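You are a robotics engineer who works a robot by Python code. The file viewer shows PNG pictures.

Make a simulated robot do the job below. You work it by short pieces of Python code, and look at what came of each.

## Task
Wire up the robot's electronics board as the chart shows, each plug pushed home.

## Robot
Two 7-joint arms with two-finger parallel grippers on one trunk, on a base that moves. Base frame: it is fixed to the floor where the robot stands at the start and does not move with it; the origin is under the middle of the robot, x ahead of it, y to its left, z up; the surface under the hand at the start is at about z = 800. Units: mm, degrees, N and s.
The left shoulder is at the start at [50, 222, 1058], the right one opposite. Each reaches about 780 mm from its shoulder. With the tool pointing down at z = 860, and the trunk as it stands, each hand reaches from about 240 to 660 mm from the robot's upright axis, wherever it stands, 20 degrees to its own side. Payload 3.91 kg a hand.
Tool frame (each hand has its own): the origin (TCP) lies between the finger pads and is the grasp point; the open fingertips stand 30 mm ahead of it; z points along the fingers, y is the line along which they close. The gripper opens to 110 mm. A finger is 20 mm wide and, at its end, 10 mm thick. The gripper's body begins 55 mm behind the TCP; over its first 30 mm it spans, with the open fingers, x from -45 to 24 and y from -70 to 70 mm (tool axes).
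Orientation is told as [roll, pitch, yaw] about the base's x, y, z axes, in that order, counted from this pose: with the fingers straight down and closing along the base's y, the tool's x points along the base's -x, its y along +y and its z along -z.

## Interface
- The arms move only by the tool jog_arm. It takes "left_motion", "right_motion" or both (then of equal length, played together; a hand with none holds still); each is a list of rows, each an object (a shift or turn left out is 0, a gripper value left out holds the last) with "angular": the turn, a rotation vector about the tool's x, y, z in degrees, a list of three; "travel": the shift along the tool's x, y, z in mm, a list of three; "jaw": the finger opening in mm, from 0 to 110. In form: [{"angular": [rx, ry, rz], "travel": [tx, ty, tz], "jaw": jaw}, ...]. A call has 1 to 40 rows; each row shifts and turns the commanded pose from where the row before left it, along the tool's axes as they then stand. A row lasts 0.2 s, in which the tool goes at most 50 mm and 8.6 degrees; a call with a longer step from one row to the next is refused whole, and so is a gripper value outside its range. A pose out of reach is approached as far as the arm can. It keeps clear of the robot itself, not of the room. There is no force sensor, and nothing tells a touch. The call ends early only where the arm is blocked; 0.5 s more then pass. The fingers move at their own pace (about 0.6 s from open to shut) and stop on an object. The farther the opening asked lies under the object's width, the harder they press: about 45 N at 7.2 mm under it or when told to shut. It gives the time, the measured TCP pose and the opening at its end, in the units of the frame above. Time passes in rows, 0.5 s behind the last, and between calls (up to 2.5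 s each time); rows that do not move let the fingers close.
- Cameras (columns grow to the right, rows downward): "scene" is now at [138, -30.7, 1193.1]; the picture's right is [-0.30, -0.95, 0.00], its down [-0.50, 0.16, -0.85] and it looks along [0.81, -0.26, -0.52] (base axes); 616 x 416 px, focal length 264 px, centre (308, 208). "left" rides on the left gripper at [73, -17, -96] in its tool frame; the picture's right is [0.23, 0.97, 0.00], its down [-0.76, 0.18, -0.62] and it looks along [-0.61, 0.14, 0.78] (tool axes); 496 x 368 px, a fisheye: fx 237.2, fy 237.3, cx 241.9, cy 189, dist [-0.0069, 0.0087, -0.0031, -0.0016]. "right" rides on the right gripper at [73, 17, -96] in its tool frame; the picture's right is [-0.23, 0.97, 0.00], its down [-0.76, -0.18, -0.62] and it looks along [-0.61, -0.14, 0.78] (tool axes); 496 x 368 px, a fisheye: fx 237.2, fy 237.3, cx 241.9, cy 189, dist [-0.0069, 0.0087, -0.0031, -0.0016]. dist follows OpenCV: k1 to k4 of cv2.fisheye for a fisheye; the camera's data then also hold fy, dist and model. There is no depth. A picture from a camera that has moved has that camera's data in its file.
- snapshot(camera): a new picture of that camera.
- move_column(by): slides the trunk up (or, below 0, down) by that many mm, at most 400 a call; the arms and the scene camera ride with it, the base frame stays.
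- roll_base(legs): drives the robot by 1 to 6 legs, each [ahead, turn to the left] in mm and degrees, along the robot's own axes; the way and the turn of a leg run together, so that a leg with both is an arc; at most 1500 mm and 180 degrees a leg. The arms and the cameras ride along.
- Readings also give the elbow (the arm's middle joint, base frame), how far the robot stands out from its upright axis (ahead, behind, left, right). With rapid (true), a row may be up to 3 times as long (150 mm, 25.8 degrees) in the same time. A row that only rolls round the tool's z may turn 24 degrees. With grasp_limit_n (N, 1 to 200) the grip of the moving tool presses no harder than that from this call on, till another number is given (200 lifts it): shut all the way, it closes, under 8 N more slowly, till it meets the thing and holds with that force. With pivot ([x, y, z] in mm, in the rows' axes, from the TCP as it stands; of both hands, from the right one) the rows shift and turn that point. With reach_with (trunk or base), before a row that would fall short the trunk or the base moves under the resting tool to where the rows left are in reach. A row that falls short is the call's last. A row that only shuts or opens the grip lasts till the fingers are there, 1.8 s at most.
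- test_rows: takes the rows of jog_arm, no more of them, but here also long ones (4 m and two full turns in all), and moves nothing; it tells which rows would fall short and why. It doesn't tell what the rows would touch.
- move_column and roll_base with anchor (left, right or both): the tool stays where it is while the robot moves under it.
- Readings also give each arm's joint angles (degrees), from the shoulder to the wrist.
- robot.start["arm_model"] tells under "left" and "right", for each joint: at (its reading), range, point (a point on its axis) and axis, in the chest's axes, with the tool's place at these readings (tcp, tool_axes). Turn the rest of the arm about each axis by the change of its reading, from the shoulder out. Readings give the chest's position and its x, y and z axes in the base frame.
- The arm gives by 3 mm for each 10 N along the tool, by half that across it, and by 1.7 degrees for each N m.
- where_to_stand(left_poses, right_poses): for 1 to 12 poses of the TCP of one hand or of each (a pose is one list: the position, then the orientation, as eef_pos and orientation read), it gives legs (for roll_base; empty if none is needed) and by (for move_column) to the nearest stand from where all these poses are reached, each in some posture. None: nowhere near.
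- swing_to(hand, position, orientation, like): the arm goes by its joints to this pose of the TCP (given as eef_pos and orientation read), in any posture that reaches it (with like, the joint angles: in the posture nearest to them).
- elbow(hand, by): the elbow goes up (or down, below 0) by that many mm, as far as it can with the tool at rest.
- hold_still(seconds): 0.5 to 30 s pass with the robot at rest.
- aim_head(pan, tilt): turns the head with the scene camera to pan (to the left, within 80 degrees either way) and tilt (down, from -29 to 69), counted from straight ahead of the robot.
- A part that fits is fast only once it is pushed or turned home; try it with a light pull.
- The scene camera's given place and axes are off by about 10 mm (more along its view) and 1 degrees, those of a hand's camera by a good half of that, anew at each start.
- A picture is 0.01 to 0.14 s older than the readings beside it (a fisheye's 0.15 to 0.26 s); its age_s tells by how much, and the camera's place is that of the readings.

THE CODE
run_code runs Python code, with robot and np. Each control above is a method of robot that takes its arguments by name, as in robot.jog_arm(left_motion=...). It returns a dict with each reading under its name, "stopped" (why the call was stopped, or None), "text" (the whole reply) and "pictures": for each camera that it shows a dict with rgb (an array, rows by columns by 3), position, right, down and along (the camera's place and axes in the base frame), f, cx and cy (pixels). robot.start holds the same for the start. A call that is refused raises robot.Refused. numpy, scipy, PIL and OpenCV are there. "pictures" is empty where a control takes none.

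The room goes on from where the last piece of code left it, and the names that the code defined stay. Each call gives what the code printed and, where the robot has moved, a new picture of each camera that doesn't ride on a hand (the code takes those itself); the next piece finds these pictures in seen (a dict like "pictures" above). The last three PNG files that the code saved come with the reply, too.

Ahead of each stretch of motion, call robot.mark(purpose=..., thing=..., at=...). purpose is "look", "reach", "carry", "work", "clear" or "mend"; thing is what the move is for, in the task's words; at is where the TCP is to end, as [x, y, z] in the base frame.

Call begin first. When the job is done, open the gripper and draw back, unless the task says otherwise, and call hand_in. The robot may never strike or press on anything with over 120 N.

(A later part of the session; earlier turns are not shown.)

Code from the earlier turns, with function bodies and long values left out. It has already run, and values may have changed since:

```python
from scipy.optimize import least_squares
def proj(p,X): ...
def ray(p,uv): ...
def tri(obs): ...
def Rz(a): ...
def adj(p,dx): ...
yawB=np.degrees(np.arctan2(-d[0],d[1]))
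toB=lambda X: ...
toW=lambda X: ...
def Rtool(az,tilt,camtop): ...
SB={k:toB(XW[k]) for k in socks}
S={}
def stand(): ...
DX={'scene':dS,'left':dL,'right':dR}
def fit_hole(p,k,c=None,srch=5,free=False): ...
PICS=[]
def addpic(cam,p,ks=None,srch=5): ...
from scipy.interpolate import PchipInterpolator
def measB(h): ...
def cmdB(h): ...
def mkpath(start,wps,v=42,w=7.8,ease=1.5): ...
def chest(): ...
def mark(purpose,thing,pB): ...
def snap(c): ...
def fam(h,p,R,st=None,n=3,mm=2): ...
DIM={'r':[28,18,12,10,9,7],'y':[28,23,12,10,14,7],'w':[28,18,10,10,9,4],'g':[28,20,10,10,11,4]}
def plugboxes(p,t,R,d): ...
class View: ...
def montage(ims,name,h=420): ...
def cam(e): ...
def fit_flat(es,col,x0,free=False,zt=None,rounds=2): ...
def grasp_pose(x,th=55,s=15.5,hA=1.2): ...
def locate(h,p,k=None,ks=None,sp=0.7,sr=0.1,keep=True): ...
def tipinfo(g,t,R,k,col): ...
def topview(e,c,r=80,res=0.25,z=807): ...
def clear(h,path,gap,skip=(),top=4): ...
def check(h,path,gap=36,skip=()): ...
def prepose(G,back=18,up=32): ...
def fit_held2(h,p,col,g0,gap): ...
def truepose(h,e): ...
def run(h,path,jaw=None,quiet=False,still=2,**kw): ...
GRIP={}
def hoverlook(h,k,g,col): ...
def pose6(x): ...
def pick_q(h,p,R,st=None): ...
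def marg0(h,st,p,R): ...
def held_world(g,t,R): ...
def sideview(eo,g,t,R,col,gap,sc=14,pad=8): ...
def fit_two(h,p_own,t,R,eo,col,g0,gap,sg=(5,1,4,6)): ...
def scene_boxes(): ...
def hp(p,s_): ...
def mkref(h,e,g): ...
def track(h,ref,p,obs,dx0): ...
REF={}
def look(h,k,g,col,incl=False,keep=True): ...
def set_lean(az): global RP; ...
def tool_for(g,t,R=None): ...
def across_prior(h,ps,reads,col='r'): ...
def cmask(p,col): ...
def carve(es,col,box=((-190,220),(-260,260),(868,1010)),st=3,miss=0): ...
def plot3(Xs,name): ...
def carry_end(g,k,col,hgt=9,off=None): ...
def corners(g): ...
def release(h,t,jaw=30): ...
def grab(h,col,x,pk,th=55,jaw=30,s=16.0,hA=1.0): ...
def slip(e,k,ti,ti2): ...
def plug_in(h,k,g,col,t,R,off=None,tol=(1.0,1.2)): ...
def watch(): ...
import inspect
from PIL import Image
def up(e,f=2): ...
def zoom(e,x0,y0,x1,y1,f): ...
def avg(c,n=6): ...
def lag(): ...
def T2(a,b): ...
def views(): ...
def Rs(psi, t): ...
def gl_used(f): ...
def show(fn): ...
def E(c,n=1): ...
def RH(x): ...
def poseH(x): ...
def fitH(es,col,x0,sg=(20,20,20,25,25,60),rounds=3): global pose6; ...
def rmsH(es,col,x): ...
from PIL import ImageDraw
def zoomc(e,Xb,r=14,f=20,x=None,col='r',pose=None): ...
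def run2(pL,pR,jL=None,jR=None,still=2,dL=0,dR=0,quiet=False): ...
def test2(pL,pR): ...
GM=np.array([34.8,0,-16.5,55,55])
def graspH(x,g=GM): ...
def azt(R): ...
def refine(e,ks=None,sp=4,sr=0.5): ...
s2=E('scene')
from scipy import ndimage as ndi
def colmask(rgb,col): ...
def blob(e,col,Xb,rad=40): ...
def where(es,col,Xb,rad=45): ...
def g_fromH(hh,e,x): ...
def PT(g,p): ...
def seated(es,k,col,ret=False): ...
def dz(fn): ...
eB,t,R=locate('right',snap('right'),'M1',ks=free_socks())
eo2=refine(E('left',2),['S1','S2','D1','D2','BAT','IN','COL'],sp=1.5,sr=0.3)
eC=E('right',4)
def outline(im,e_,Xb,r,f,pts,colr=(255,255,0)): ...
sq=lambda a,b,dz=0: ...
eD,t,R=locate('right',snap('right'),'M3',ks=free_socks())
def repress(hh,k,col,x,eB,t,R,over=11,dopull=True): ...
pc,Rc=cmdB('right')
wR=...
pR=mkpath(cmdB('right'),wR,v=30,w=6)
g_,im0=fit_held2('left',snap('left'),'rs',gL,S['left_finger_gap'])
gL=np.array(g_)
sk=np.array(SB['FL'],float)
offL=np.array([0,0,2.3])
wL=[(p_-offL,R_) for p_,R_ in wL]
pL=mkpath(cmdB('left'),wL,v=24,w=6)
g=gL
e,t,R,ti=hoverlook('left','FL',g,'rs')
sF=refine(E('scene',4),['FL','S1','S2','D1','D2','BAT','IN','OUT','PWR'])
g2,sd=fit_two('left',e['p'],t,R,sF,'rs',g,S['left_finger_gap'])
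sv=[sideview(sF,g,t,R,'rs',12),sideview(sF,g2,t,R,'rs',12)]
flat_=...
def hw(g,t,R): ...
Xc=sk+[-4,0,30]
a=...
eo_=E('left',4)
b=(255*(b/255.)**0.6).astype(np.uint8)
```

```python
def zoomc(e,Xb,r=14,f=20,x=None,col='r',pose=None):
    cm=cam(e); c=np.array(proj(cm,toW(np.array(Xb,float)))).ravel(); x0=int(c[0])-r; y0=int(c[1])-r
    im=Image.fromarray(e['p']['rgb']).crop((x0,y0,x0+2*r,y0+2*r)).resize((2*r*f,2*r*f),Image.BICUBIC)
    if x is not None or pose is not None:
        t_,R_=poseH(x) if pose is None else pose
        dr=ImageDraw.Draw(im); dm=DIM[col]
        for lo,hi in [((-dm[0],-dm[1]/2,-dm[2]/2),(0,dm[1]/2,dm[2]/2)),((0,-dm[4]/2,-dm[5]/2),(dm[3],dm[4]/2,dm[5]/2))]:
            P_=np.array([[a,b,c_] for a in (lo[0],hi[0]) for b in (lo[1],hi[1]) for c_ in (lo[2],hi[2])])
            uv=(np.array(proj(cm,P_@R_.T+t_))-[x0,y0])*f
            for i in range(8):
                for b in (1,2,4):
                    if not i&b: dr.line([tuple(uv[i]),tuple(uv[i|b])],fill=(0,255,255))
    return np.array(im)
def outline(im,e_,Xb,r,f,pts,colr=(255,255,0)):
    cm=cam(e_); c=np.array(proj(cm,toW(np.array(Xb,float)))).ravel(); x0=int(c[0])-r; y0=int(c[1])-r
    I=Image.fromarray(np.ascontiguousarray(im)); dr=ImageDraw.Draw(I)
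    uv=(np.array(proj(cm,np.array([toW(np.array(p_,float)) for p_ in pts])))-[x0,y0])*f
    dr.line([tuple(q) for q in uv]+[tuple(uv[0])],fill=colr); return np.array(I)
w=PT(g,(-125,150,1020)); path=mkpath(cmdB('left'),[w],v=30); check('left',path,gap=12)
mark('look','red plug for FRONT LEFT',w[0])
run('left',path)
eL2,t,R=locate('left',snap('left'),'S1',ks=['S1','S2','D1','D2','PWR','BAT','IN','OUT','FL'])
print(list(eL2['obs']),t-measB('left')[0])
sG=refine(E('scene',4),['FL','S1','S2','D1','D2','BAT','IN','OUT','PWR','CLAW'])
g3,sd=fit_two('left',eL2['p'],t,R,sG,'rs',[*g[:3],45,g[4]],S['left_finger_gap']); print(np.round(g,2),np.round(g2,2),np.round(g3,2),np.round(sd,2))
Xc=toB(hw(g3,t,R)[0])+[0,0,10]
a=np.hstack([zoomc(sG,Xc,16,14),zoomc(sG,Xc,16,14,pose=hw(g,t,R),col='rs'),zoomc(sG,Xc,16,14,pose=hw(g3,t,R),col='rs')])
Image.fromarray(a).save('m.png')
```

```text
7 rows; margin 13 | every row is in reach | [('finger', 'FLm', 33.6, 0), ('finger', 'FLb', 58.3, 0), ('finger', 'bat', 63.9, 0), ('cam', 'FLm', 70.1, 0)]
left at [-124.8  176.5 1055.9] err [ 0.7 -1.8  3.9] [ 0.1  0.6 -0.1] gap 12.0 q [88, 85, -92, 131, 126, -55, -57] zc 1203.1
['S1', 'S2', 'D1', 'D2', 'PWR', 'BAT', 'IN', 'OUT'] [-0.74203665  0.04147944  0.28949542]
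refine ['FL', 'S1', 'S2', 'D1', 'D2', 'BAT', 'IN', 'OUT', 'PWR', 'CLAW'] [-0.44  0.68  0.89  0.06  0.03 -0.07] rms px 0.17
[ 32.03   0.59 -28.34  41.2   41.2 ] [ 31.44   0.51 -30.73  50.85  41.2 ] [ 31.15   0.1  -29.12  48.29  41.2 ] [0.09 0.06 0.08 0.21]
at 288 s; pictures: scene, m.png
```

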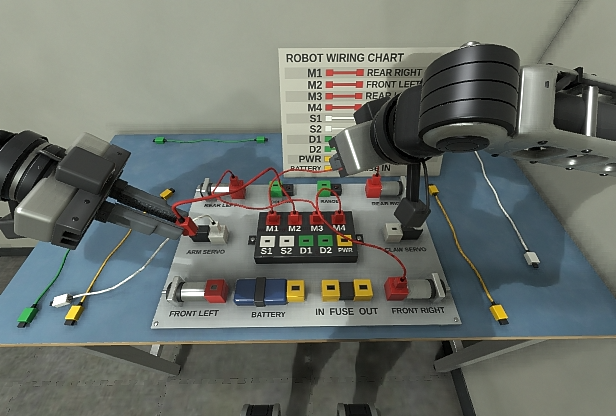

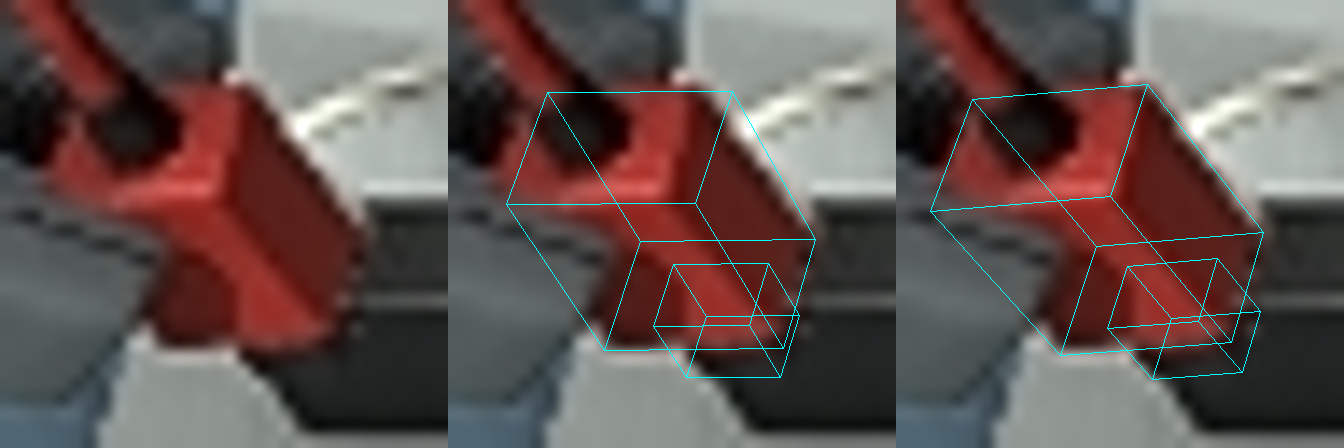

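```python
g_,im0=fit_held2('left',eL2['p'],'rs',g3,S['left_finger_gap']); g=np.array(g_); print(g.round(2)); GRIP['left']['g']=g
offL=np.array([-3.0,-0.7,4.3])
wL=[PT(g,sk+[0,0,8.8+35]),PT(g,sk+[0,0,8.8+9])]; wL=[(p_-offL,R_) for p_,R_ in wL]
path=mkpath(cmdB('left'),wL,v=28,w=6); check('left',path,gap=12,skip=('FL',))
mark('carry','red plug for FRONT LEFT',wL[-1][0])
run('left',path)
e,t,R,ti=hoverlook('left','FL',g,'rs')
print(e['obs'], e['dx'].round(2), proj(cam(e),toW(sk)))
```

```text
[ 31.17   0.19 -29.12  48.29  41.2 ]
8 rows; margin 13 | every row is in reach | [('finger', 'FLm', 19.6, 7), ('finger', 'FLb', 50.3, 7), ('finger', 'bat', 55.0, 7), ('finger', 'board', 59.6, 7)]
left at [-128.1  191.5  897.3] err [-2.9 -2.   3.7] [ 0.1  0.4 -0.1] gap 12.0 q [73, 77, -107, 122, 110, -38, -67] zc 1206.1
 tip [-0.87  1.02  9.36] rot [ 0.1  0.3 -0.1] n 3 trk -1 lag [-3.6  0.2  4.7]
  seen ['FL', 'S2', 'S1']
{'FL': array([256.62645173, 116.13101566]), 'S2': array([309.35809055, 173.41726563]), 'S1': array([323.80700978, 165.88591398])} [-1.37 -1.09 -1.55 -0.03 -0.01  0.04] [[256.58489862 116.05770197]]
at 291 s; pictures: scene, a.png
```

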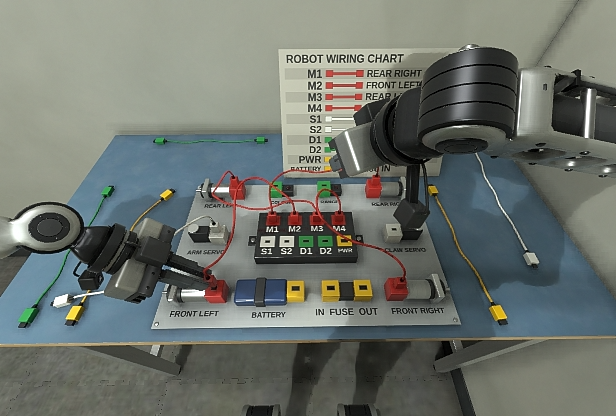

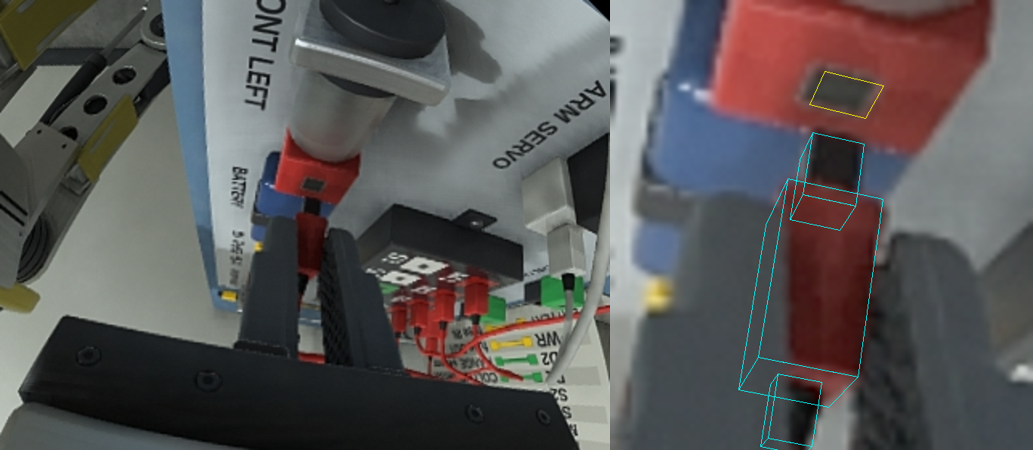

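```python
sH=refine(E('scene',6),['S1','S2','D1','D2','BAT','IN','OUT','PWR','CLAW'])
Xc=toB(hw(g,t,R)[0])+[0,0,5]
def shiftfit(eo,pose,col,rng=4):
    cm=cam(eo); t_,R_=pose; d=np.zeros(3)
    Wd=Rz(yawB)
    for it in range(2):
        V=View(eo['cam'],cm,plugboxes(cm,t_+Wd@d,R_,DIM[col]))
        best=None
        for du in np.arange(-2,2.1,0.5):
            for dv in np.arange(-3,3.1,0.5):
                c=np.sum(np.log1p((V.res(plugboxes(cm,t_+Wd@(d+[du,dv,0]),R_,DIM[col]))/2)**2))
                if best is None or c<best[0]: best=(c,du,dv)
        d=d+[best[1],best[2],0]
    return d
d_=shiftfit(sH,hw(g,t,R),'rs'); print(d_)
po=hw(g,t,R)
a=[zoomc(sH,Xc,16,14),zoomc(sH,Xc,16,14,pose=po,col='rs'),zoomc(sH,Xc,16,14,pose=(po[0]+Rz(yawB)@d_,po[1]),col='rs')]
a=[a[0]]+[outline(q,sH,Xc,16,14,[sk+[15*i_,15*j_,0] for i_,j_ in((1,1),(1,-1),(-1,-1),(-1,1))]) for q in a[1:]]
Xh=sk
b=[zoomc(e,Xh,28,8),outline(outline(zoomc(e,Xh,28,8),e,Xh,28,8,[sk+[15*i_,15*j_,0] for i_,j_ in((1,1),(1,-1),(-1,-1),(-1,1))]),e,Xh,28,8,[sk+[3.5*i_,4.5*j_,0] for i_,j_ in((1,1),(1,-1),(-1,-1),(-1,1))])]
e0_=dict(e); e0_['dx']=eL2['dx']
b.append(outline(outline(zoomc(e0_,Xh,28,8),e0_,Xh,28,8,[sk+[15*i_,15*j_,0] for i_,j_ in((1,1),(1,-1),(-1,-1),(-1,1))]),e0_,Xh,28,8,[sk+[3.5*i_,4.5*j_,0] for i_,j_ in((1,1),(1,-1),(-1,-1),(-1,1))]))
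Image.fromarray(np.vstack([np.hstack(a),np.hstack(b)])).save('m.png')
print(tipinfo(g,*truepose('left',e0_),'FL','rs'))
```

```text
refine ['S1', 'S2', 'D1', 'D2', 'BAT', 'IN', 'OUT', 'PWR', 'CLAW'] [-0.64 -0.39  0.9  -0.06  0.06 -0.01] rms px 0.19
[ 1. -2.  0.]
(array([ 1.44085791, -0.61796664,  9.32352114]), array([0.18771793, 0.33482614, 0.0105639 ]))
at 291 s; pictures: m.png
```

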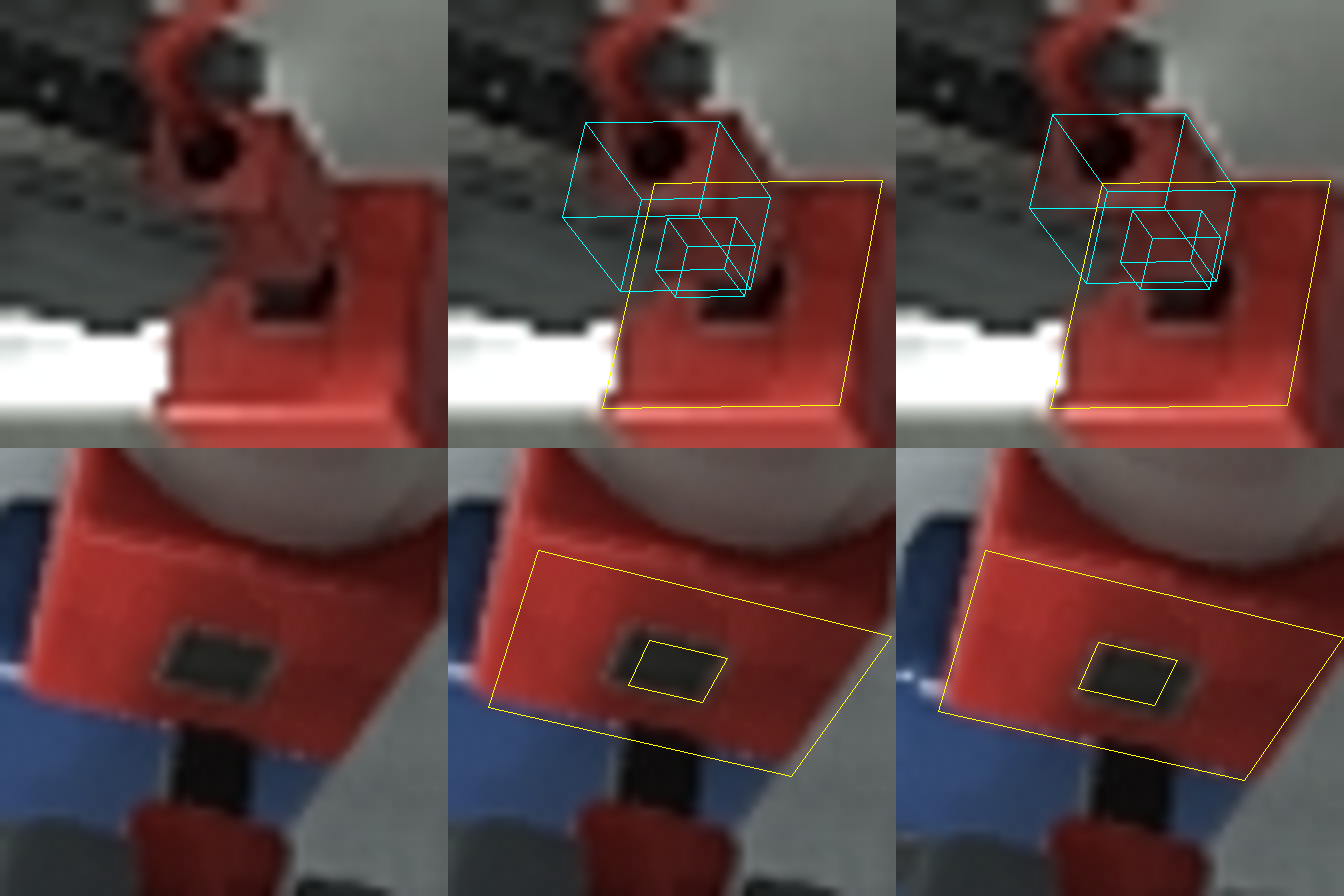

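```python
def hole_centroid(e,k,r=12):
    c=np.array(proj(cam(e),toW(np.array(SB[k])))).ravel(); x0=int(c[0])-r; y0=int(c[1])-r
    a=e['p']['rgb'][y0:y0+2*r,x0:x0+2*r].astype(float)
    sat=(a.max(-1)-a.min(-1))/(a.max(-1)+1)
    m=sat<0.4; L,n=ndi.label(m); i=L[r,r] if L[r,r] else L[r-1,r-1]
    mm=ndi.binary_dilation(L==i,iterations=2)&((L==i)|(L==0))
    s0=np.median(sat[ndi.binary_dilation(mm,iterations=1)&~mm]); w=np.clip((s0-sat)/(s0-0.1),0,1)*mm; w[w<0.15]=0
    cy,cx=ndi.center_of_mass(w); return np.array([x0+cx,y0+cy]),c
print(hole_centroid(e,'FL'))
# the convention of proj, from a picture with well seen holes
for k_ in ('D1','D2','PWR'):
    print(k_,hole_centroid(eD,k_,16), eD['obs'].get(k_))
show(fit_hole); dz(addpic); dz(locate)
```

```text
(array([254.8063156 , 114.69015894]), array([256.58489862, 116.05770197]))
D1 (array([259.15647428,  78.15606325]), array([259.33970656,  78.87413386])) [258.52184791  78.86387021]
D2 (array([171.1443042 , 100.72727656]), array([171.62061806, 101.20611523])) [172.28652124 100.96267574]
PWR (array([103.94498022, 124.97067405]), array([104.00468584, 125.71851313])) [103.99997748 125.80890285]
 fit_hole ('p', 'k', 'c', 'srch', 'free') ('SB', 'toW', 'np', 'linalg', 'norm', 'proj', 'shape', 'array', 'T', 'HOLE', 'COL', 'meshgrid', 'arange', 'samp', 'stack', 'astype', 'float32', 'int', 'boxf', 'cv2', 'matchTemplate', 'TM_CCOEFF_NORMED', 'unravel_index', 'argmax', 'max', 'slice', 'ravel', 'least_squares', 'x', 'sqrt', 'mean', 'fun', 'abs', 'reshape', 'min', 'dict') [None, 'position', 'along', 0.3, 0, 'rgb', 2, 8, 1, (1, 0, 0), (0, 1, 0), ('axis',), 4.5, 0.5, 0.01, 'ij', ('indexing',), -1, (0.5, 0.5, 0), (0.33, 0.33, 0.33), ('r', 'y', 'w', 'g'), 0.6, 0.8, True, 3, 1.3, 1.4, 1.35, 1.2, 0.14, -15, ('uv', 'd', 'rel', 'x', 'mm'),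 (False,)]
    f ('x', 'ret') ('np', 'c_', 'boxf', 'abs', 'ones', 'len', 'linalg', 'lstsq') [None, 4, 5, 0, 2, 0.05, 1, 3, ('rcond',)]
addpic: adj p DX cam [] call2 =>q; build_map0 =>o; ks copy1 to_bool pop_jump_if_true(to L1) ; socks get_iter for_iter(to L4) =>k; fit_hole q, k srch ('srch',) call3 =>f; f pop_jump_if_not_none(to L3) jump_backward(to L2) f 'uv' [] o, k store_subscr jump_backward(to L2) end_for ; dict cam, p o ('cam', 'p', 'obs') call3 =>e; PICS .append e call1 ; e RET;

locate: addpic h p ks 4 ('srch',) call4 =>e; keep to_bool pop_jump_if_true(to L1) PICS .pop call0 ; list e 'obs' [] call1 =>ks_; np .zeros 6 call1 =>dx; ks_ to_bool pop_jump_if_false(to L8) toW np .array ks_ get_iter j swap2 build_list0 swap2 get_iter for_iter(to L3) =>j; SB j [] list_append2 jump_backward(to L2) end_for ; swap2 =>j; call1 call1 store_deref(W) np .array list e 'obs' [] .values call0 call1 call1 store_deref(uv) np .array ks_ get_iter j swap2 build_list0 swap2 get_iter for_iter(to L7) =>j, j; k compare_op(bool(==)) pop_jump_if_false(to L5) 0.12 jump_forward(to L6) 0.2 list_append2 jump_backward(to L4) end_for ; swap2 =>j; call1 None None build_slice2 None build_tuple2 [] store_deref(wt) least_squares W h p sp sr uv wt build_tuple7 <code object <lambda> at 0x7fc12e7c35d0, file "code36", line 8> make_function set_function_attribute(closure) dx 'soft_l1' 2 ('loss', 'f_scale') call4 =>s, s; .x =>dx; dx, e 'dx' store_subscr cam e call1 =>q; intool h p call2 =>m; camR q call1 camR m call1 .T @ =>R, q; 'position' [] R, m 'position' [] @ - =>t; e toB t call1 Rz yawB unary_negative call1 R @ build_tuple3 RET; swap2 ; swap2 =>j; reraise0 swap2 ; swap2 =>j; reraise0
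at 291 s; pictures: none, as the robot has not moved
```

```python
def resolve(e,k,dx0=np.zeros(6),sp=0.8,sr=0.15):
    ob=e['obs']; W_=np.array([toW(np.array(SB[j])) for j in ob]); U=np.array(list(ob.values())); wt=np.array([0.15 if j==k else 0.4 for j in ob])[:,None]
    f_=lambda d: np.r_[((proj(adj(e['p'],DX[e['cam']]+d),W_)-U)/wt).ravel(),(d-dx0)[:3]/sp,(d-dx0)[3:]/sr]
    r=least_squares(f_,dx0,loss='soft_l1',f_scale=2); e['dx']=r.x; return r.fun.round(1)
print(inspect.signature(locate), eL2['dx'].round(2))
e['obs']['FL']=hole_centroid(e,'FL')[0]+[0.35,0.55]
print(resolve(e,'FL',dx0=eL2['dx']), e['dx'].round(2))
t,R=truepose('left',e); print(tipinfo(g,t,R,'FL','rs'), t-cmdB('left')[0], t-measB('left')[0])
print(shiftfit(sH,hw(g,t,R),'rs'))
REF['left']=('FL',mkref('left',e,g)); print(PICS[-1] is e)
```

```text
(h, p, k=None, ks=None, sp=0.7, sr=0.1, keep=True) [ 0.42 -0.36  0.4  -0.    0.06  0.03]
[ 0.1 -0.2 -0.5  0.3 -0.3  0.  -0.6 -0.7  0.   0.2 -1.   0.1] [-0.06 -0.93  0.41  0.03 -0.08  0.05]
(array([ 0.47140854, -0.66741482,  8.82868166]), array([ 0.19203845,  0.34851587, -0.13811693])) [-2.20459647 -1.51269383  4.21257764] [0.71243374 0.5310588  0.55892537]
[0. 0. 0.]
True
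at 291 s; pictures: none, as the robot has not moved
```

```python
h='left'
ok,e,t,R=plug_in('left','FL',g,'rs',t,R,off=(0,0))
print(ok)
```

```text
tip [0.27 0.85 2.39] rot [ 0.1  0.4 -0.1] n 2 trk 0.94 lag [-1.6 -0.7  4.3]
 tip [-0.21 -0.38 -2.64] rot [-0.1  0.2 -0. ] n 2 trk 0.91 lag [-2.  -1.1  6.1]
 tip [-0.09 -0.03 -8.76] rot [-1.  -0.1 -0.3] n 1 trk 0.89 lag [-2.1 -0.1 12. ]
 tip [-0.13  0.05 -8.6 ] rot [-0.   0.1 -0.2] n 2 trk 0.88 lag [-2.  -0.7  2.6]
 slip 0.12
OK
True
at 295 s; pictures: scene, a.png
```

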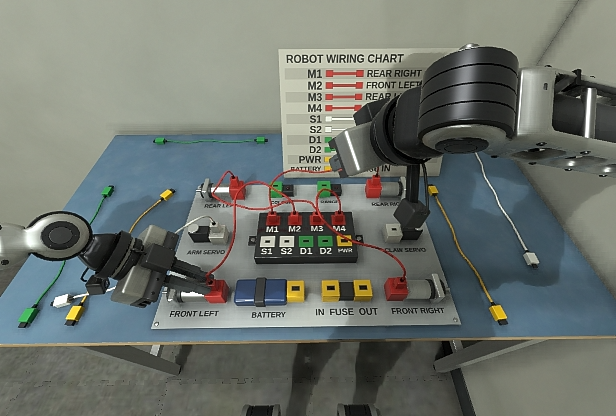

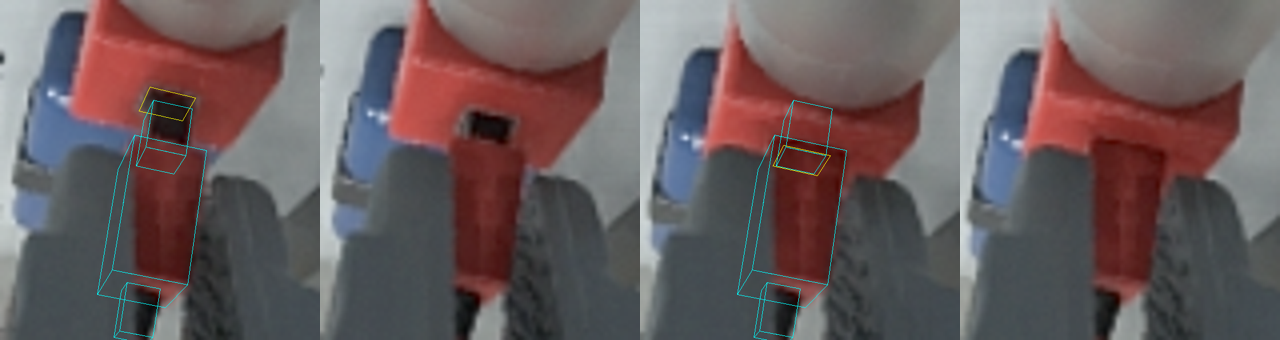

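```python
def dens(P_,n=200):
    P_=np.array(P_,float); s=np.r_[0,np.cumsum(np.linalg.norm(np.diff(P_,axis=0),axis=1))]
    return PchipInterpolator(s,P_)(np.linspace(0,s[-1],n))
def tripoly(ea,Pa,eb,Pb):
    ca,cb=cam(ea),cam(eb); Db=np.array([np.array(ray(cb,q)).ravel()[-3:] for q in dens(Pb)]); out=[]
    for q in Pa:
        da=np.array(ray(ca,q)).ravel()[-3:]; w=cb['position']-ca['position']; n=np.cross(da,Db); dist=np.abs(n@w)/np.linalg.norm(n,axis=1)
        i=dist.argmin(); X=tri([(ca,q),(cb,dens(Pb)[i])]); X=X[0] if isinstance(X,tuple) else X
        out.append(np.r_[toB(X),dist[i]])
    return np.array(out).round(0)
Pa=np.array([(625,125),(622,158),(595,163),(570,140),(555,95),(548,40),(541,2)])/2
Pb=np.array([(427,447),(420,433),(403,434),(372,452),(340,478),(300,522),(240,566),(150,597)])/2
print(tripoly(eo2,Pa,s2,Pb))
sI=E('scene'); Image.fromarray(zoom(sI['p'],40,170,260,330,5)).save('m.png')
```

```text
[[-13. 216. 895.   0.]
 [ -1. 189. 890.   1.]
 [-21. 201. 912.   0.]
 [-39. 214. 916.   0.]
 [-53. 231. 911.   0.]
 [-63. 249. 900.   1.]
 [-71. 260. 892.   0.]]
at 295 s; pictures: m.png
```

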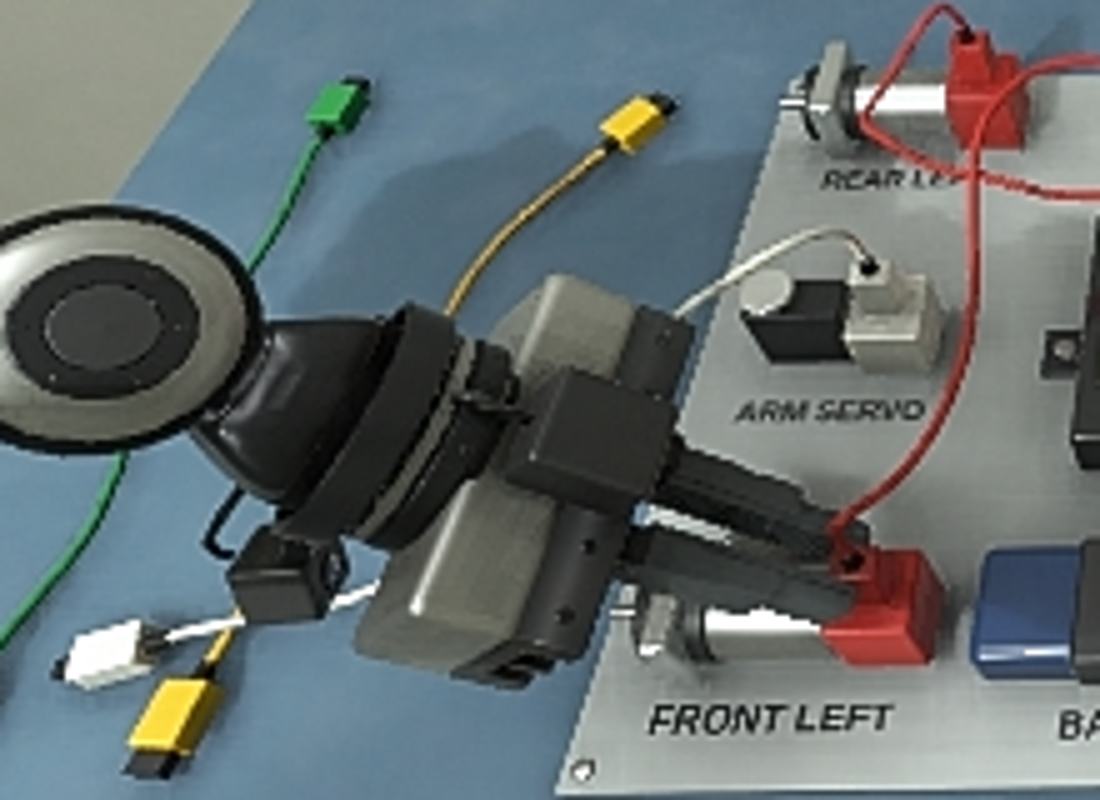

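```python
h='left'
mark('clear','red plug in FRONT LEFT',cmdB('left')[0]+[0,30,50])
release('left',t,28)
pc,Rc=cmdB('left')
ska=np.array(SB['ARM'],float)
xA=np.r_[ska+[0.3,0.3,2.6],0,0,-90]     # side grip: plug frame turned by -90
gA=np.array([35.5,0.4,-17,53,53]); G=graspH(xA,gA); print(G[0],azt(G[1]))
offL=np.array([-1.5,-0.5,3.5]); Gc=G[0]-offL; zt=G[1][:,2]
wL=[(pc-Rc[:,2]*30,Rc),(pc-Rc[:,2]*75+[12,0,12],Rc),(np.array([-60,258,972.]),G[1]),(Gc-zt*100+[-6,0,0],G[1]),(Gc-zt*60,G[1]),(Gc-zt*22,G[1])]
path=mkpath(cmdB('left'),wL,v=30,w=6); check('left',path,gap=28,skip=('FL','plugFL','ARM','plugARM'))
print(clear('left',[(G[0],G[1])],28,skip=('ARM','plugARM')))
mark('mend','white plug in ARM, not home',Gc)
run('left',path)
eH,t,R=locate('left',snap('left'),'S1',ks=['S1','S2','D1','D2','PWR','BAT','IN','COL'])
print(list(eH['obs']),t-cmdB('left')[0],t-measB('left')[0])
x,sd,im_=fitH([eC,eB,eH],'ws',xA,sg=(2,2,5,10,10,5)); print((x-np.r_[ska,0,0,-90]).round(1),g_fromH('left',eH,x))
Image.fromarray(up(eH['p'],2)).save('a_left.png')
Image.fromarray(np.hstack([zoomc(eH,ska+[0,0,12],40,7),zoomc(eH,ska+[0,0,12],40,7,x,'ws')])).save('m.png')
```

```text
[ -0.29029637 207.45693701 875.83400988] (np.float64(-90.0), np.float64(37.0))
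12 rows; margin 20 | every row is in reach | [('finger', 'FLm', 9.4, 0), ('finger', 'ARMm', 12.9, 11), ('finger', 'FLb', 37.6, 0), ('finger', 'board', 49.4, 0)]
[('finger', 'ARMm', -1.1, 0), ('finger', 'board', 40.9, 0), ('finger', 'table', 45.4, 0), ('body', 'ARMm', 58.8, 0)]
left at [ -1.  218.2 891.4] err [-2.3 -3.   1.5] [0.1 0.4 0.2] gap 27.5 q [78, 61, -104, 94, 122, -50, -76] zc 1203.1
['BAT', 'IN', 'COL'] [-2.95952222 -3.00217661  2.51924415] [-0.70879872 -0.00855449  1.02323525]
[-0.   0.3  2.6  0.9  1.  -2.5] (array([ 51.68006876,   1.77740291, -28.55292354,  52.29959187,  52.29959187]), array([2.6630474 , 0.01399833, 0.60223756]))
at 300 s; pictures: scene, a_left.png, m.png
```

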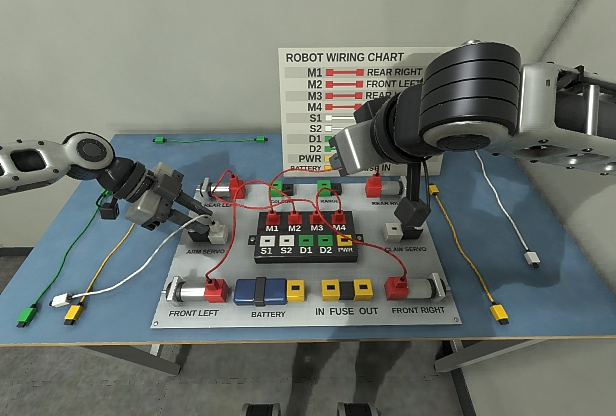

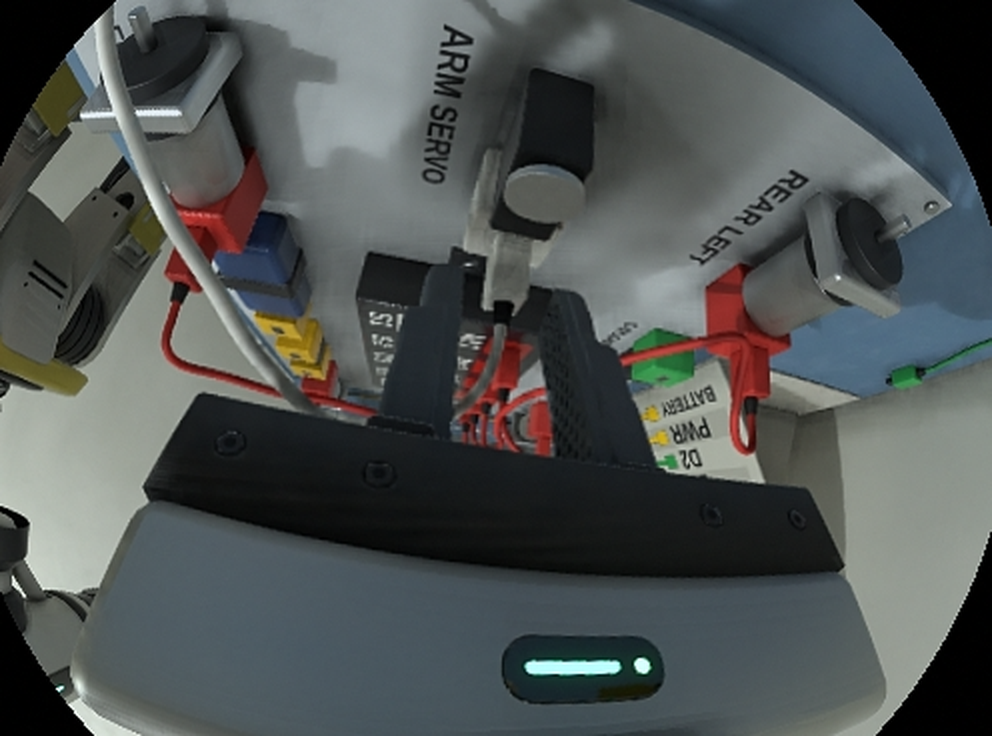

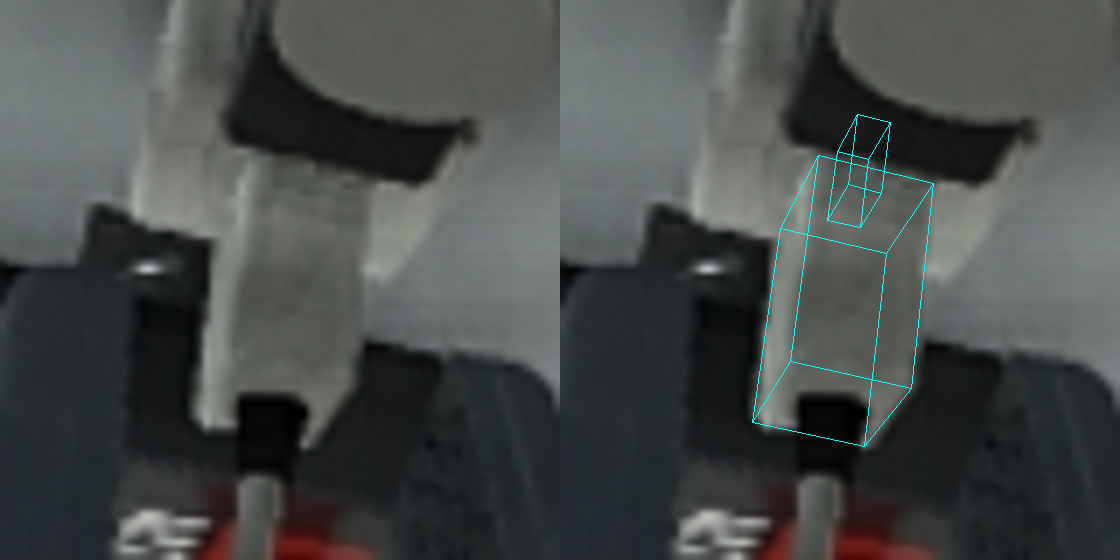

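```python
gA=np.array([37,0.4,-18,53,53]); xx=np.r_[x[:3],0,0,-90]; G=graspH(xx,gA)
offL=t-cmdB('left')[0]; Gc=G[0]-offL
path=mkpath(cmdB('left'),[(Gc,G[1])],v=10)
mark('mend','white plug in ARM, not home',Gc)
run('left',path)
eI,t,R=locate('left',snap('left'),'S1',ks=['S1','S2','BAT','IN','COL'])
x2,sd,im_=fitH([eC,eB,eH,eI],'ws',xx,sg=(2,2,5,10,10,5)); print((x2-np.r_[ska,0,0,-90]).round(1),g_fromH('left',eI,x2),list(eI['obs']),t-measB('left')[0])
Image.fromarray(np.hstack([zoomc(eI,ska+[0,0,12],40,7),zoomc(eI,ska+[0,0,12],40,7,x2,'ws')])).save('m.png')
```

```text
left at [ -0.2 209.9 876.1] err [-2.5 -1.5  1.3] [0.1 0.4 0.2] gap 27.5 q [76, 59, -104, 92, 121, -48, -76] zc 1203.2
[ 0.3  0.7  2.4  1.1  1.  -2.1] (array([ 36.16080183,  -0.52870676, -19.43157197,  51.96839181,  51.96839181]), array([2.28095634, 0.01086224, 0.54562494])) ['BAT', 'COL'] [ 1.02301066 -0.36277417  0.57016574]
at 301 s; pictures: scene, m.png
```

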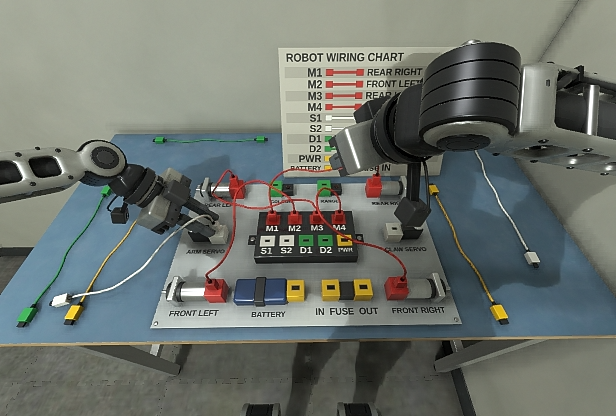

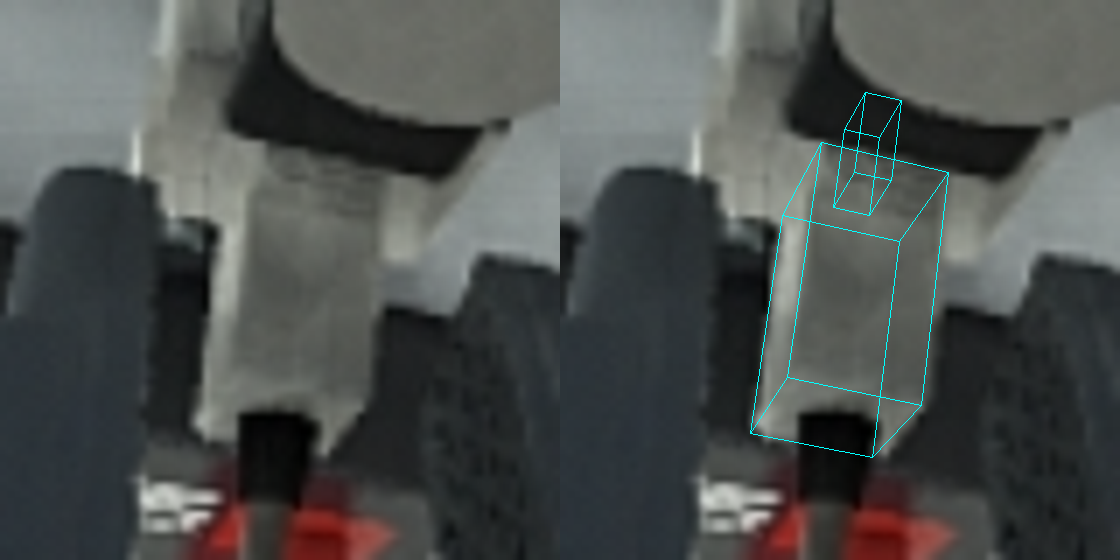

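```python
set_lean(-90)
mark('mend','white plug in ARM, not home',cmdB('left')[0]-[0,0,2.5])
g,e,t,R=repress('left','ARM','ws',x2,eI,t,R,over=10)
```

```text
gap 11.6 [ 36.2   0.4 -19.4  52.   52. ] [ 36.3   0.3 -19.4  52.   52. ]
 tip [ 0.15  1.19 -6.48] rot [1.  0.3 0.2] n 5 trk -1 lag [-1.5 -1.4  1.9]
 tip [ 0.23  1.12 -8.28] rot [-0.2 -0.1 -0.2] n 5 trk 0.9 lag [-1.4 -0.8 12. ]
 tip [ 0.17  1.15 -8.24] rot [ 0.3 -0.1 -0. ] n 5 trk 0.88 lag [-1.5 -1.2  0.1]
slip 0.02
at 305 s; pictures: scene, a.png
```

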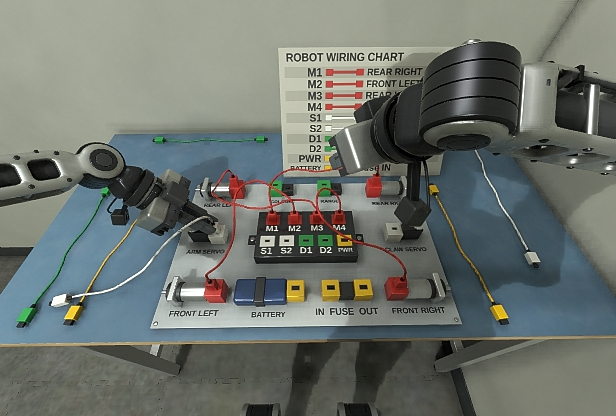

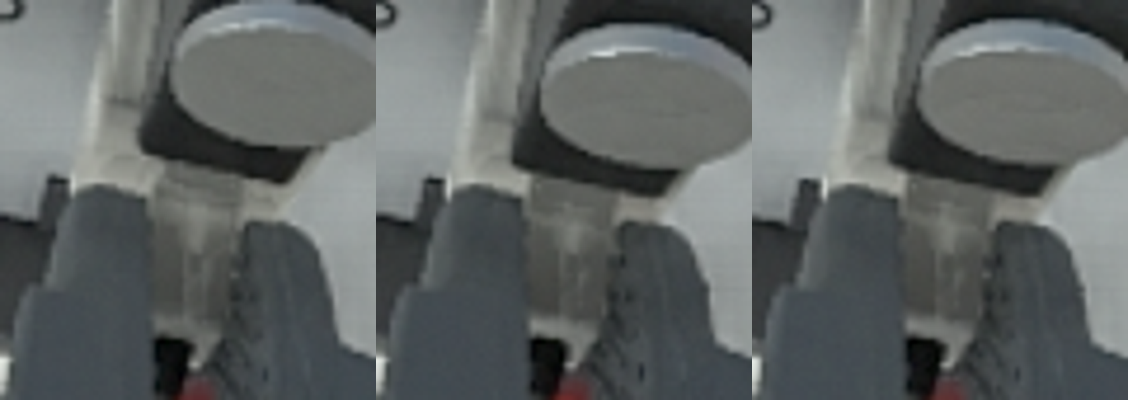

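```python
tARM=t.copy()
print(S['stands out'],S['trunk travel left (down, up)'],S['robot x, y, heading'],chest())
show(marg0); show(stand); show(fam); show(pick_q)
set_lean(0)
G62=np.array([35.5,0,-14.5,63,63]); G55=np.array([34.8,0,-20.4,55,55])
def M(hh,pose,st): 
    try: return marg0(hh,st,*pose)
    except Exception as ex: return str(ex)
poses={'pickG1near':('left',grasp_pose(np.array([-172,516,177.5]),55,16,1.0)),
 'pickG1far':('left',grasp_pose(np.array([160,508,-5]),55,16,1.0)),
 'RANGE r':('right',PT(G62,SB['RANGE'])),'COL r':('right',PT(G62,SB['COL'])),
 'D2 l':('left',PT(G55,SB['D2'])),'D1 l':('left',PT(G55,SB['D1'])),'S2 l':('left',PT(G55,SB['S2'])),
 'D2 l up':('left',PT(G55,np.array(SB['D2'])+[20,20,130])),
 'A top':('left',(np.array([60,170,1240.]),Rs(-90,35))),'A wait':('left',(np.array([150,115,1000.]),Rs(-90,35))),
 'PWR l':('left',PT(GM,SB['PWR'])),'PWR r':('right',PT(GM,SB['PWR'])),'S1 r':('right',PT(G55,SB['S1'])),'CLAW r':('right',PT(G55,SB['CLAW'])),
 'OUT r':('right',PT(G55,SB['OUT'])),'IN r':('right',PT(GM,SB['IN'])),'BAT l':('left',PT(G55,SB['BAT']))}
sts=[(u_,-1,0,z_) for u_ in (-435,-460,-485) for z_ in (1150,1200,1235)]
print(' '*12,[(s_[0],s_[3]) for s_ in sts])
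for n_1,(hh,po) in poses.items(): print(n_1.ljust(12),[M(hh,po,s_) for s_ in sts])
```

```text
[489.0, 293.0, 533.0, 465.0] [-445.0, 38.0] [222.6, 55.7, -15.2] (np.float64(-434.1097246459332), np.float64(-0.5901204586122248), np.float64(-0.049034821052368116), np.float64(1202.4))
 marg0 ('h', 'st', 'p', 'R') ('int', '_sel') [None, 1]
 stand () ('S', 'toB', 'np', 'array', 'yawB') [None, 'robot x, y, heading', 0, 1]
 fam ('h', 'p', 'R', 'st', 'n', 'mm') ('chest', 'ikall', 'toC', 'PSI', 'len', 'print', 'range', 'np', 'where', 'split', 'diff', 'argmax', 'int', 'round', 'astype', 'tolist', 'Rz', 'T') [None, '  none', 4, 1, 0, '  br', 'psi', -1, 'best', 'el', 2, 3]
 pick_q ('h', 'p', 'R', 'st') ('_sel', 'chest') [None]
             [(-435, 1150), (-435, 1200), (-435, 1235), (-460, 1150), (-460, 1200), (-460, 1235), (-485, 1150), (-485, 1200), (-485, 1235)]
pickG1near   [10, 15, 8, 9, 7, -99, 7, -99, -99]
pickG1far    [34, 35, 26, 36, 27, 15, 29, 15, -99]
RANGE r      [41, 39, 38, 38, 36, 35, 35, 33, 31]
COL r        [18, 16, 14, 15, 12, 9, 10, 6, -8]
D2 l         [27, 27, 29, 29, 29, 30, 30, 30, 31]
D1 l         [27, 31, 32, 31, 34, 34, 35, 36, 36]
S2 l         [21, 26, 31, 25, 30, 35, 30, 35, 38]
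D2 l up      [28, 29, 30, 33, 32, 32, 34, 34, 34]
A top        [22, 28, 31, 20, 25, 29, 18, 24, 28]
A wait       [36, 35, 33, 22, 21, 18, -2, -8, -99]
PWR l        [22, 23, 24, 23, 24, 24, 24, 24, 23]
PWR r        [17, 22, 27, 21, 27, 31, 26, 31, 36]
S1 r         [21, 23, 23, 23, 23, 23, 23, 23, 23]
CLAW r       [14, 19, 24, 19, 24, 29, 24, 29, 34]
OUT r        [-1, 5, 11, 1, 8, 13, 5, 11, 17]
IN r         [7, 13, 18, 10, 16, 21, 13, 19, 24]
BAT l        [10, 16, 21, 13, 18, 23, 16, 21, 26]
at 305 s; pictures: none, as the robot has not moved
```

```python
sJ=refine(E('scene',4),['S1','S2','D1','D2','BAT','IN','OUT','PWR','CLAW'])
xG,sd,rms_,im_=fit_flat([sJ],'g',(-172,516,177.5)); print(xG,sd,rms_)
xW,sd,rms_,im2=fit_flat([sJ],'w',(-137,478,100)); print(xW,sd,rms_)
montage(im_+im2,'m.png',300)
tv=topview(sJ,(-100,450),160,0.4); 
Image.fromarray(np.asarray(tv).astype(np.uint8)).save('m2.png')
h='left'
G=grasp_pose(xG,55,16,1.0); pre=prepose(G); print(G[0],pre[0])
pc,Rc=cmdB('left')
wL=[(pc-Rc[:,2]*35,Rc),(pc-Rc[:,2]*100,Rc),(np.array([-40,400,985.]),Rs(-50,-5)),(pre[0]+[25,-10,35],Rs(-8,-48)),pre]
path=mkpath(cmdB('left'),wL,v=40); check('left',path,gap=30,skip=('ARM','plugARM','ARMm'))
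dz(grab); dz(prepose)
```

```text
refine ['S1', 'S2', 'D1', 'D2', 'BAT', 'IN', 'OUT', 'PWR', 'CLAW'] [-0.32 -0.36  0.87 -0.05  0.02 -0.  ] rms px 0.17
[-172.69368789  511.77409989  178.20387977] [0.03304403 0.03464756 0.14328017] 1.5405435018058666
[-138.02912137  475.64085453  107.2425355 ] [0.04163664 0.0254076  0.13436407] 3.027787851521298
[-137.87200775  510.68214477  827.89881353] [-132.47466085  510.51289215  859.89881353]
21 rows; margin 12 | every row is in reach | [('finger', 'table', 34.0, 20), ('finger', 'board', 51.9, 0), ('body', 'table', 54.1, 20), ('body', 'RLb', 75.9, 0)]
grab: grasp_pose x, th s, hA call4 =>G; corrected h, pk G call3 =>Gc; mkpath cmdB h call1 Gc 0 [] build_list0 (0, 0, 14) list_extend1 + Gc 1 [] build_tuple2 Gc build_list2 20 ('v',) call3 =>path; test h, path call2 =>t_; clear h, G build_list1 jaw 3 ('top',) call4 =>c; print t_ None 200 binary_slice c call2 ; t_ .startswith 'every' call1 to_bool pop_jump_if_false(to L1) c 0 [] 2 [] 0 compare_op(bool(<)) pop_jump_if_false(to L2) return_const(None) run h, path jaw ('jaw',) call3 ; snap h call1 =>pg; measB h call1 0 [] 2 [] =>z1; fit_flat dict h, pg ('cam', 'p') call2 build_list1 col, x call3 unpack_sequence4 =>xf; =>sd; =>rms; =>im0; gr_from_flat h, pg xf, col call4 =>g0; toolB h, pg call2 unpack_sequence2 =>t; =>R; R .T np .r_ xf None 2 binary_slice ZT 6 + build_tuple2 [] t - @ 1 [] g0 1 store_subscr print 'before' g0 .round 2 call1 'yaw err' round wrap xf 2 [] x 2 [] - call1 1 call2 call4 ; abs g0 1 [] call1 4 compare_op(bool(>)) pop_jump_if_true(to L4) s 14 + g0 0 [] swap2 copy2 compare_op(bool(<)) pop_jump_if_false(to L3) s 23 + compare_op(bool(<)) pop_jump_if_true(to L5) jump_forward(to L4) ; montage crop pg (170, 90, 320, 240) 3 call3 im0 0 [] build_list2 'a.png' 450 call3 ; return_const(None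) grip h 0 call2 ; snap h call1 =>pc; across_prior h, pg pc build_list2 z1 measB h call1 0 [] 2 [] build_list2 col call4 g0 2 store_subscr 0.2 g0 1 store_subscr fit_held2 h pc col g0 S h '_finger_gap' + [] call5 unpack_sequence2 =>g; =>im; print 'held' g .round 2 call1 call2 ; montage im0 0 [] crop pc (190, 110, 290, 220) 4 call3 im build_list3 'a.png' 330 call3 ; dict g col pc pg ('g', 'col', 'pc', 'pg') call4 GRIP h store_subscr g RET;

prepose: G 1 [] None None build_slice2 2 build_tuple2 [] .copy call0 =>a; 0 a 2 store_subscr a np .linalg .norm a call1 /= =>a, G; 0 [] back, a * 0.3 * - 0 0 up build_list3 + G 1 [] build_tuple2 RET;
at 305 s; pictures: scene, m.png, m2.png
```

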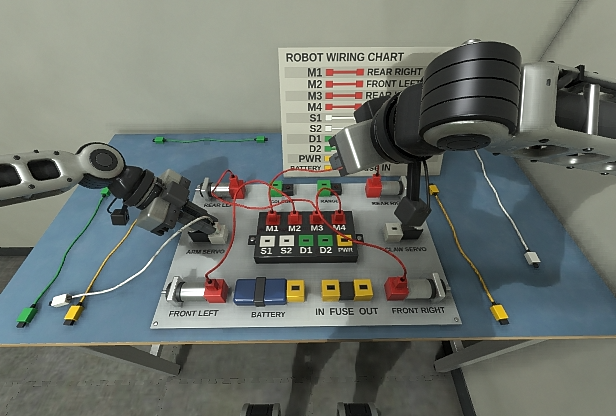

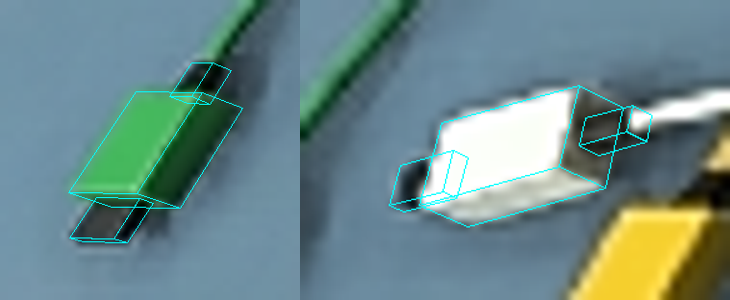

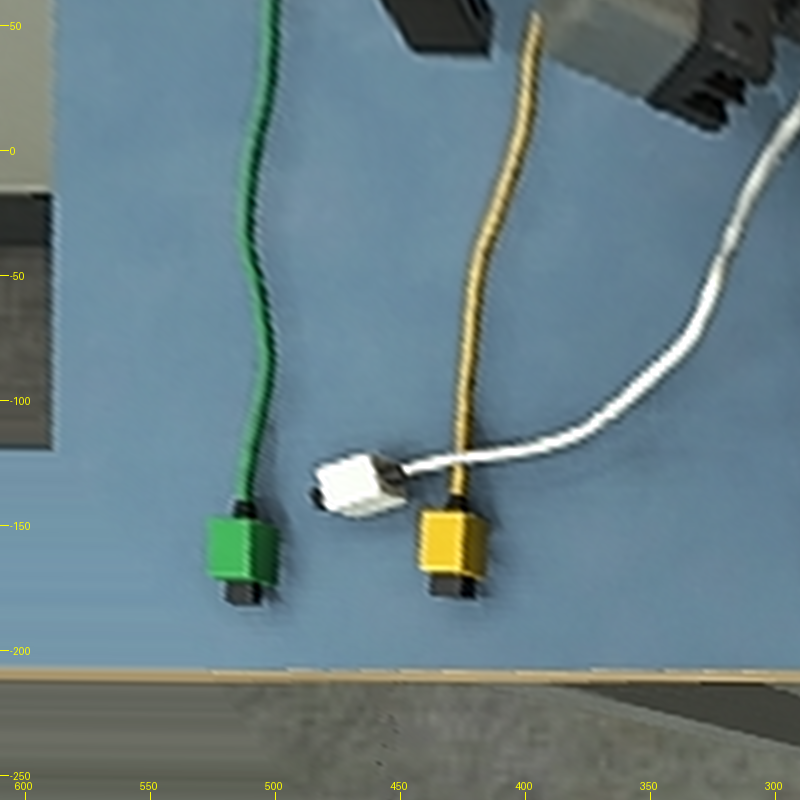

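```python
h='left'
mark('clear','white plug in ARM',cmdB('left')[0]-cmdB('left')[1][:,2]*100)
release('left',tARM,27)
pc,Rc=cmdB('left')
wL=[(pc-Rc[:,2]*35,Rc),(pc-Rc[:,2]*100,Rc),(np.array([-40,400,985.]),Rs(-50,-5)),(pre[0]+[25,-10,35],Rs(-8,-48)),pre]
path=mkpath(cmdB('left'),wL,v=40)
mark('reach','green cable for RANGE and D2',pre[0])
run('left',path)
pk=snap('left')
xf,sd,rms_,im_=fit_flat([{'cam':'left','p':pk}],'g',xG); print(xf,sd,rms_)
Image.fromarray(up(pk,2)).save('a_left.png'); montage(im_,'m.png',300)
```

```text
left at [-134.5  508.3  864. ] err [-2.  -2.2  4.1] [0.2 0.7 0.1] gap 26.8 q [73, 54, -117, 50, 102, -108, -8] zc 1206.0
[-172.99590987  513.45533903  181.06339262] [0.01332588 0.01998245 0.08130782] 2.5568536063846854
at 310 s; pictures: scene, a_left.png, m.png
```

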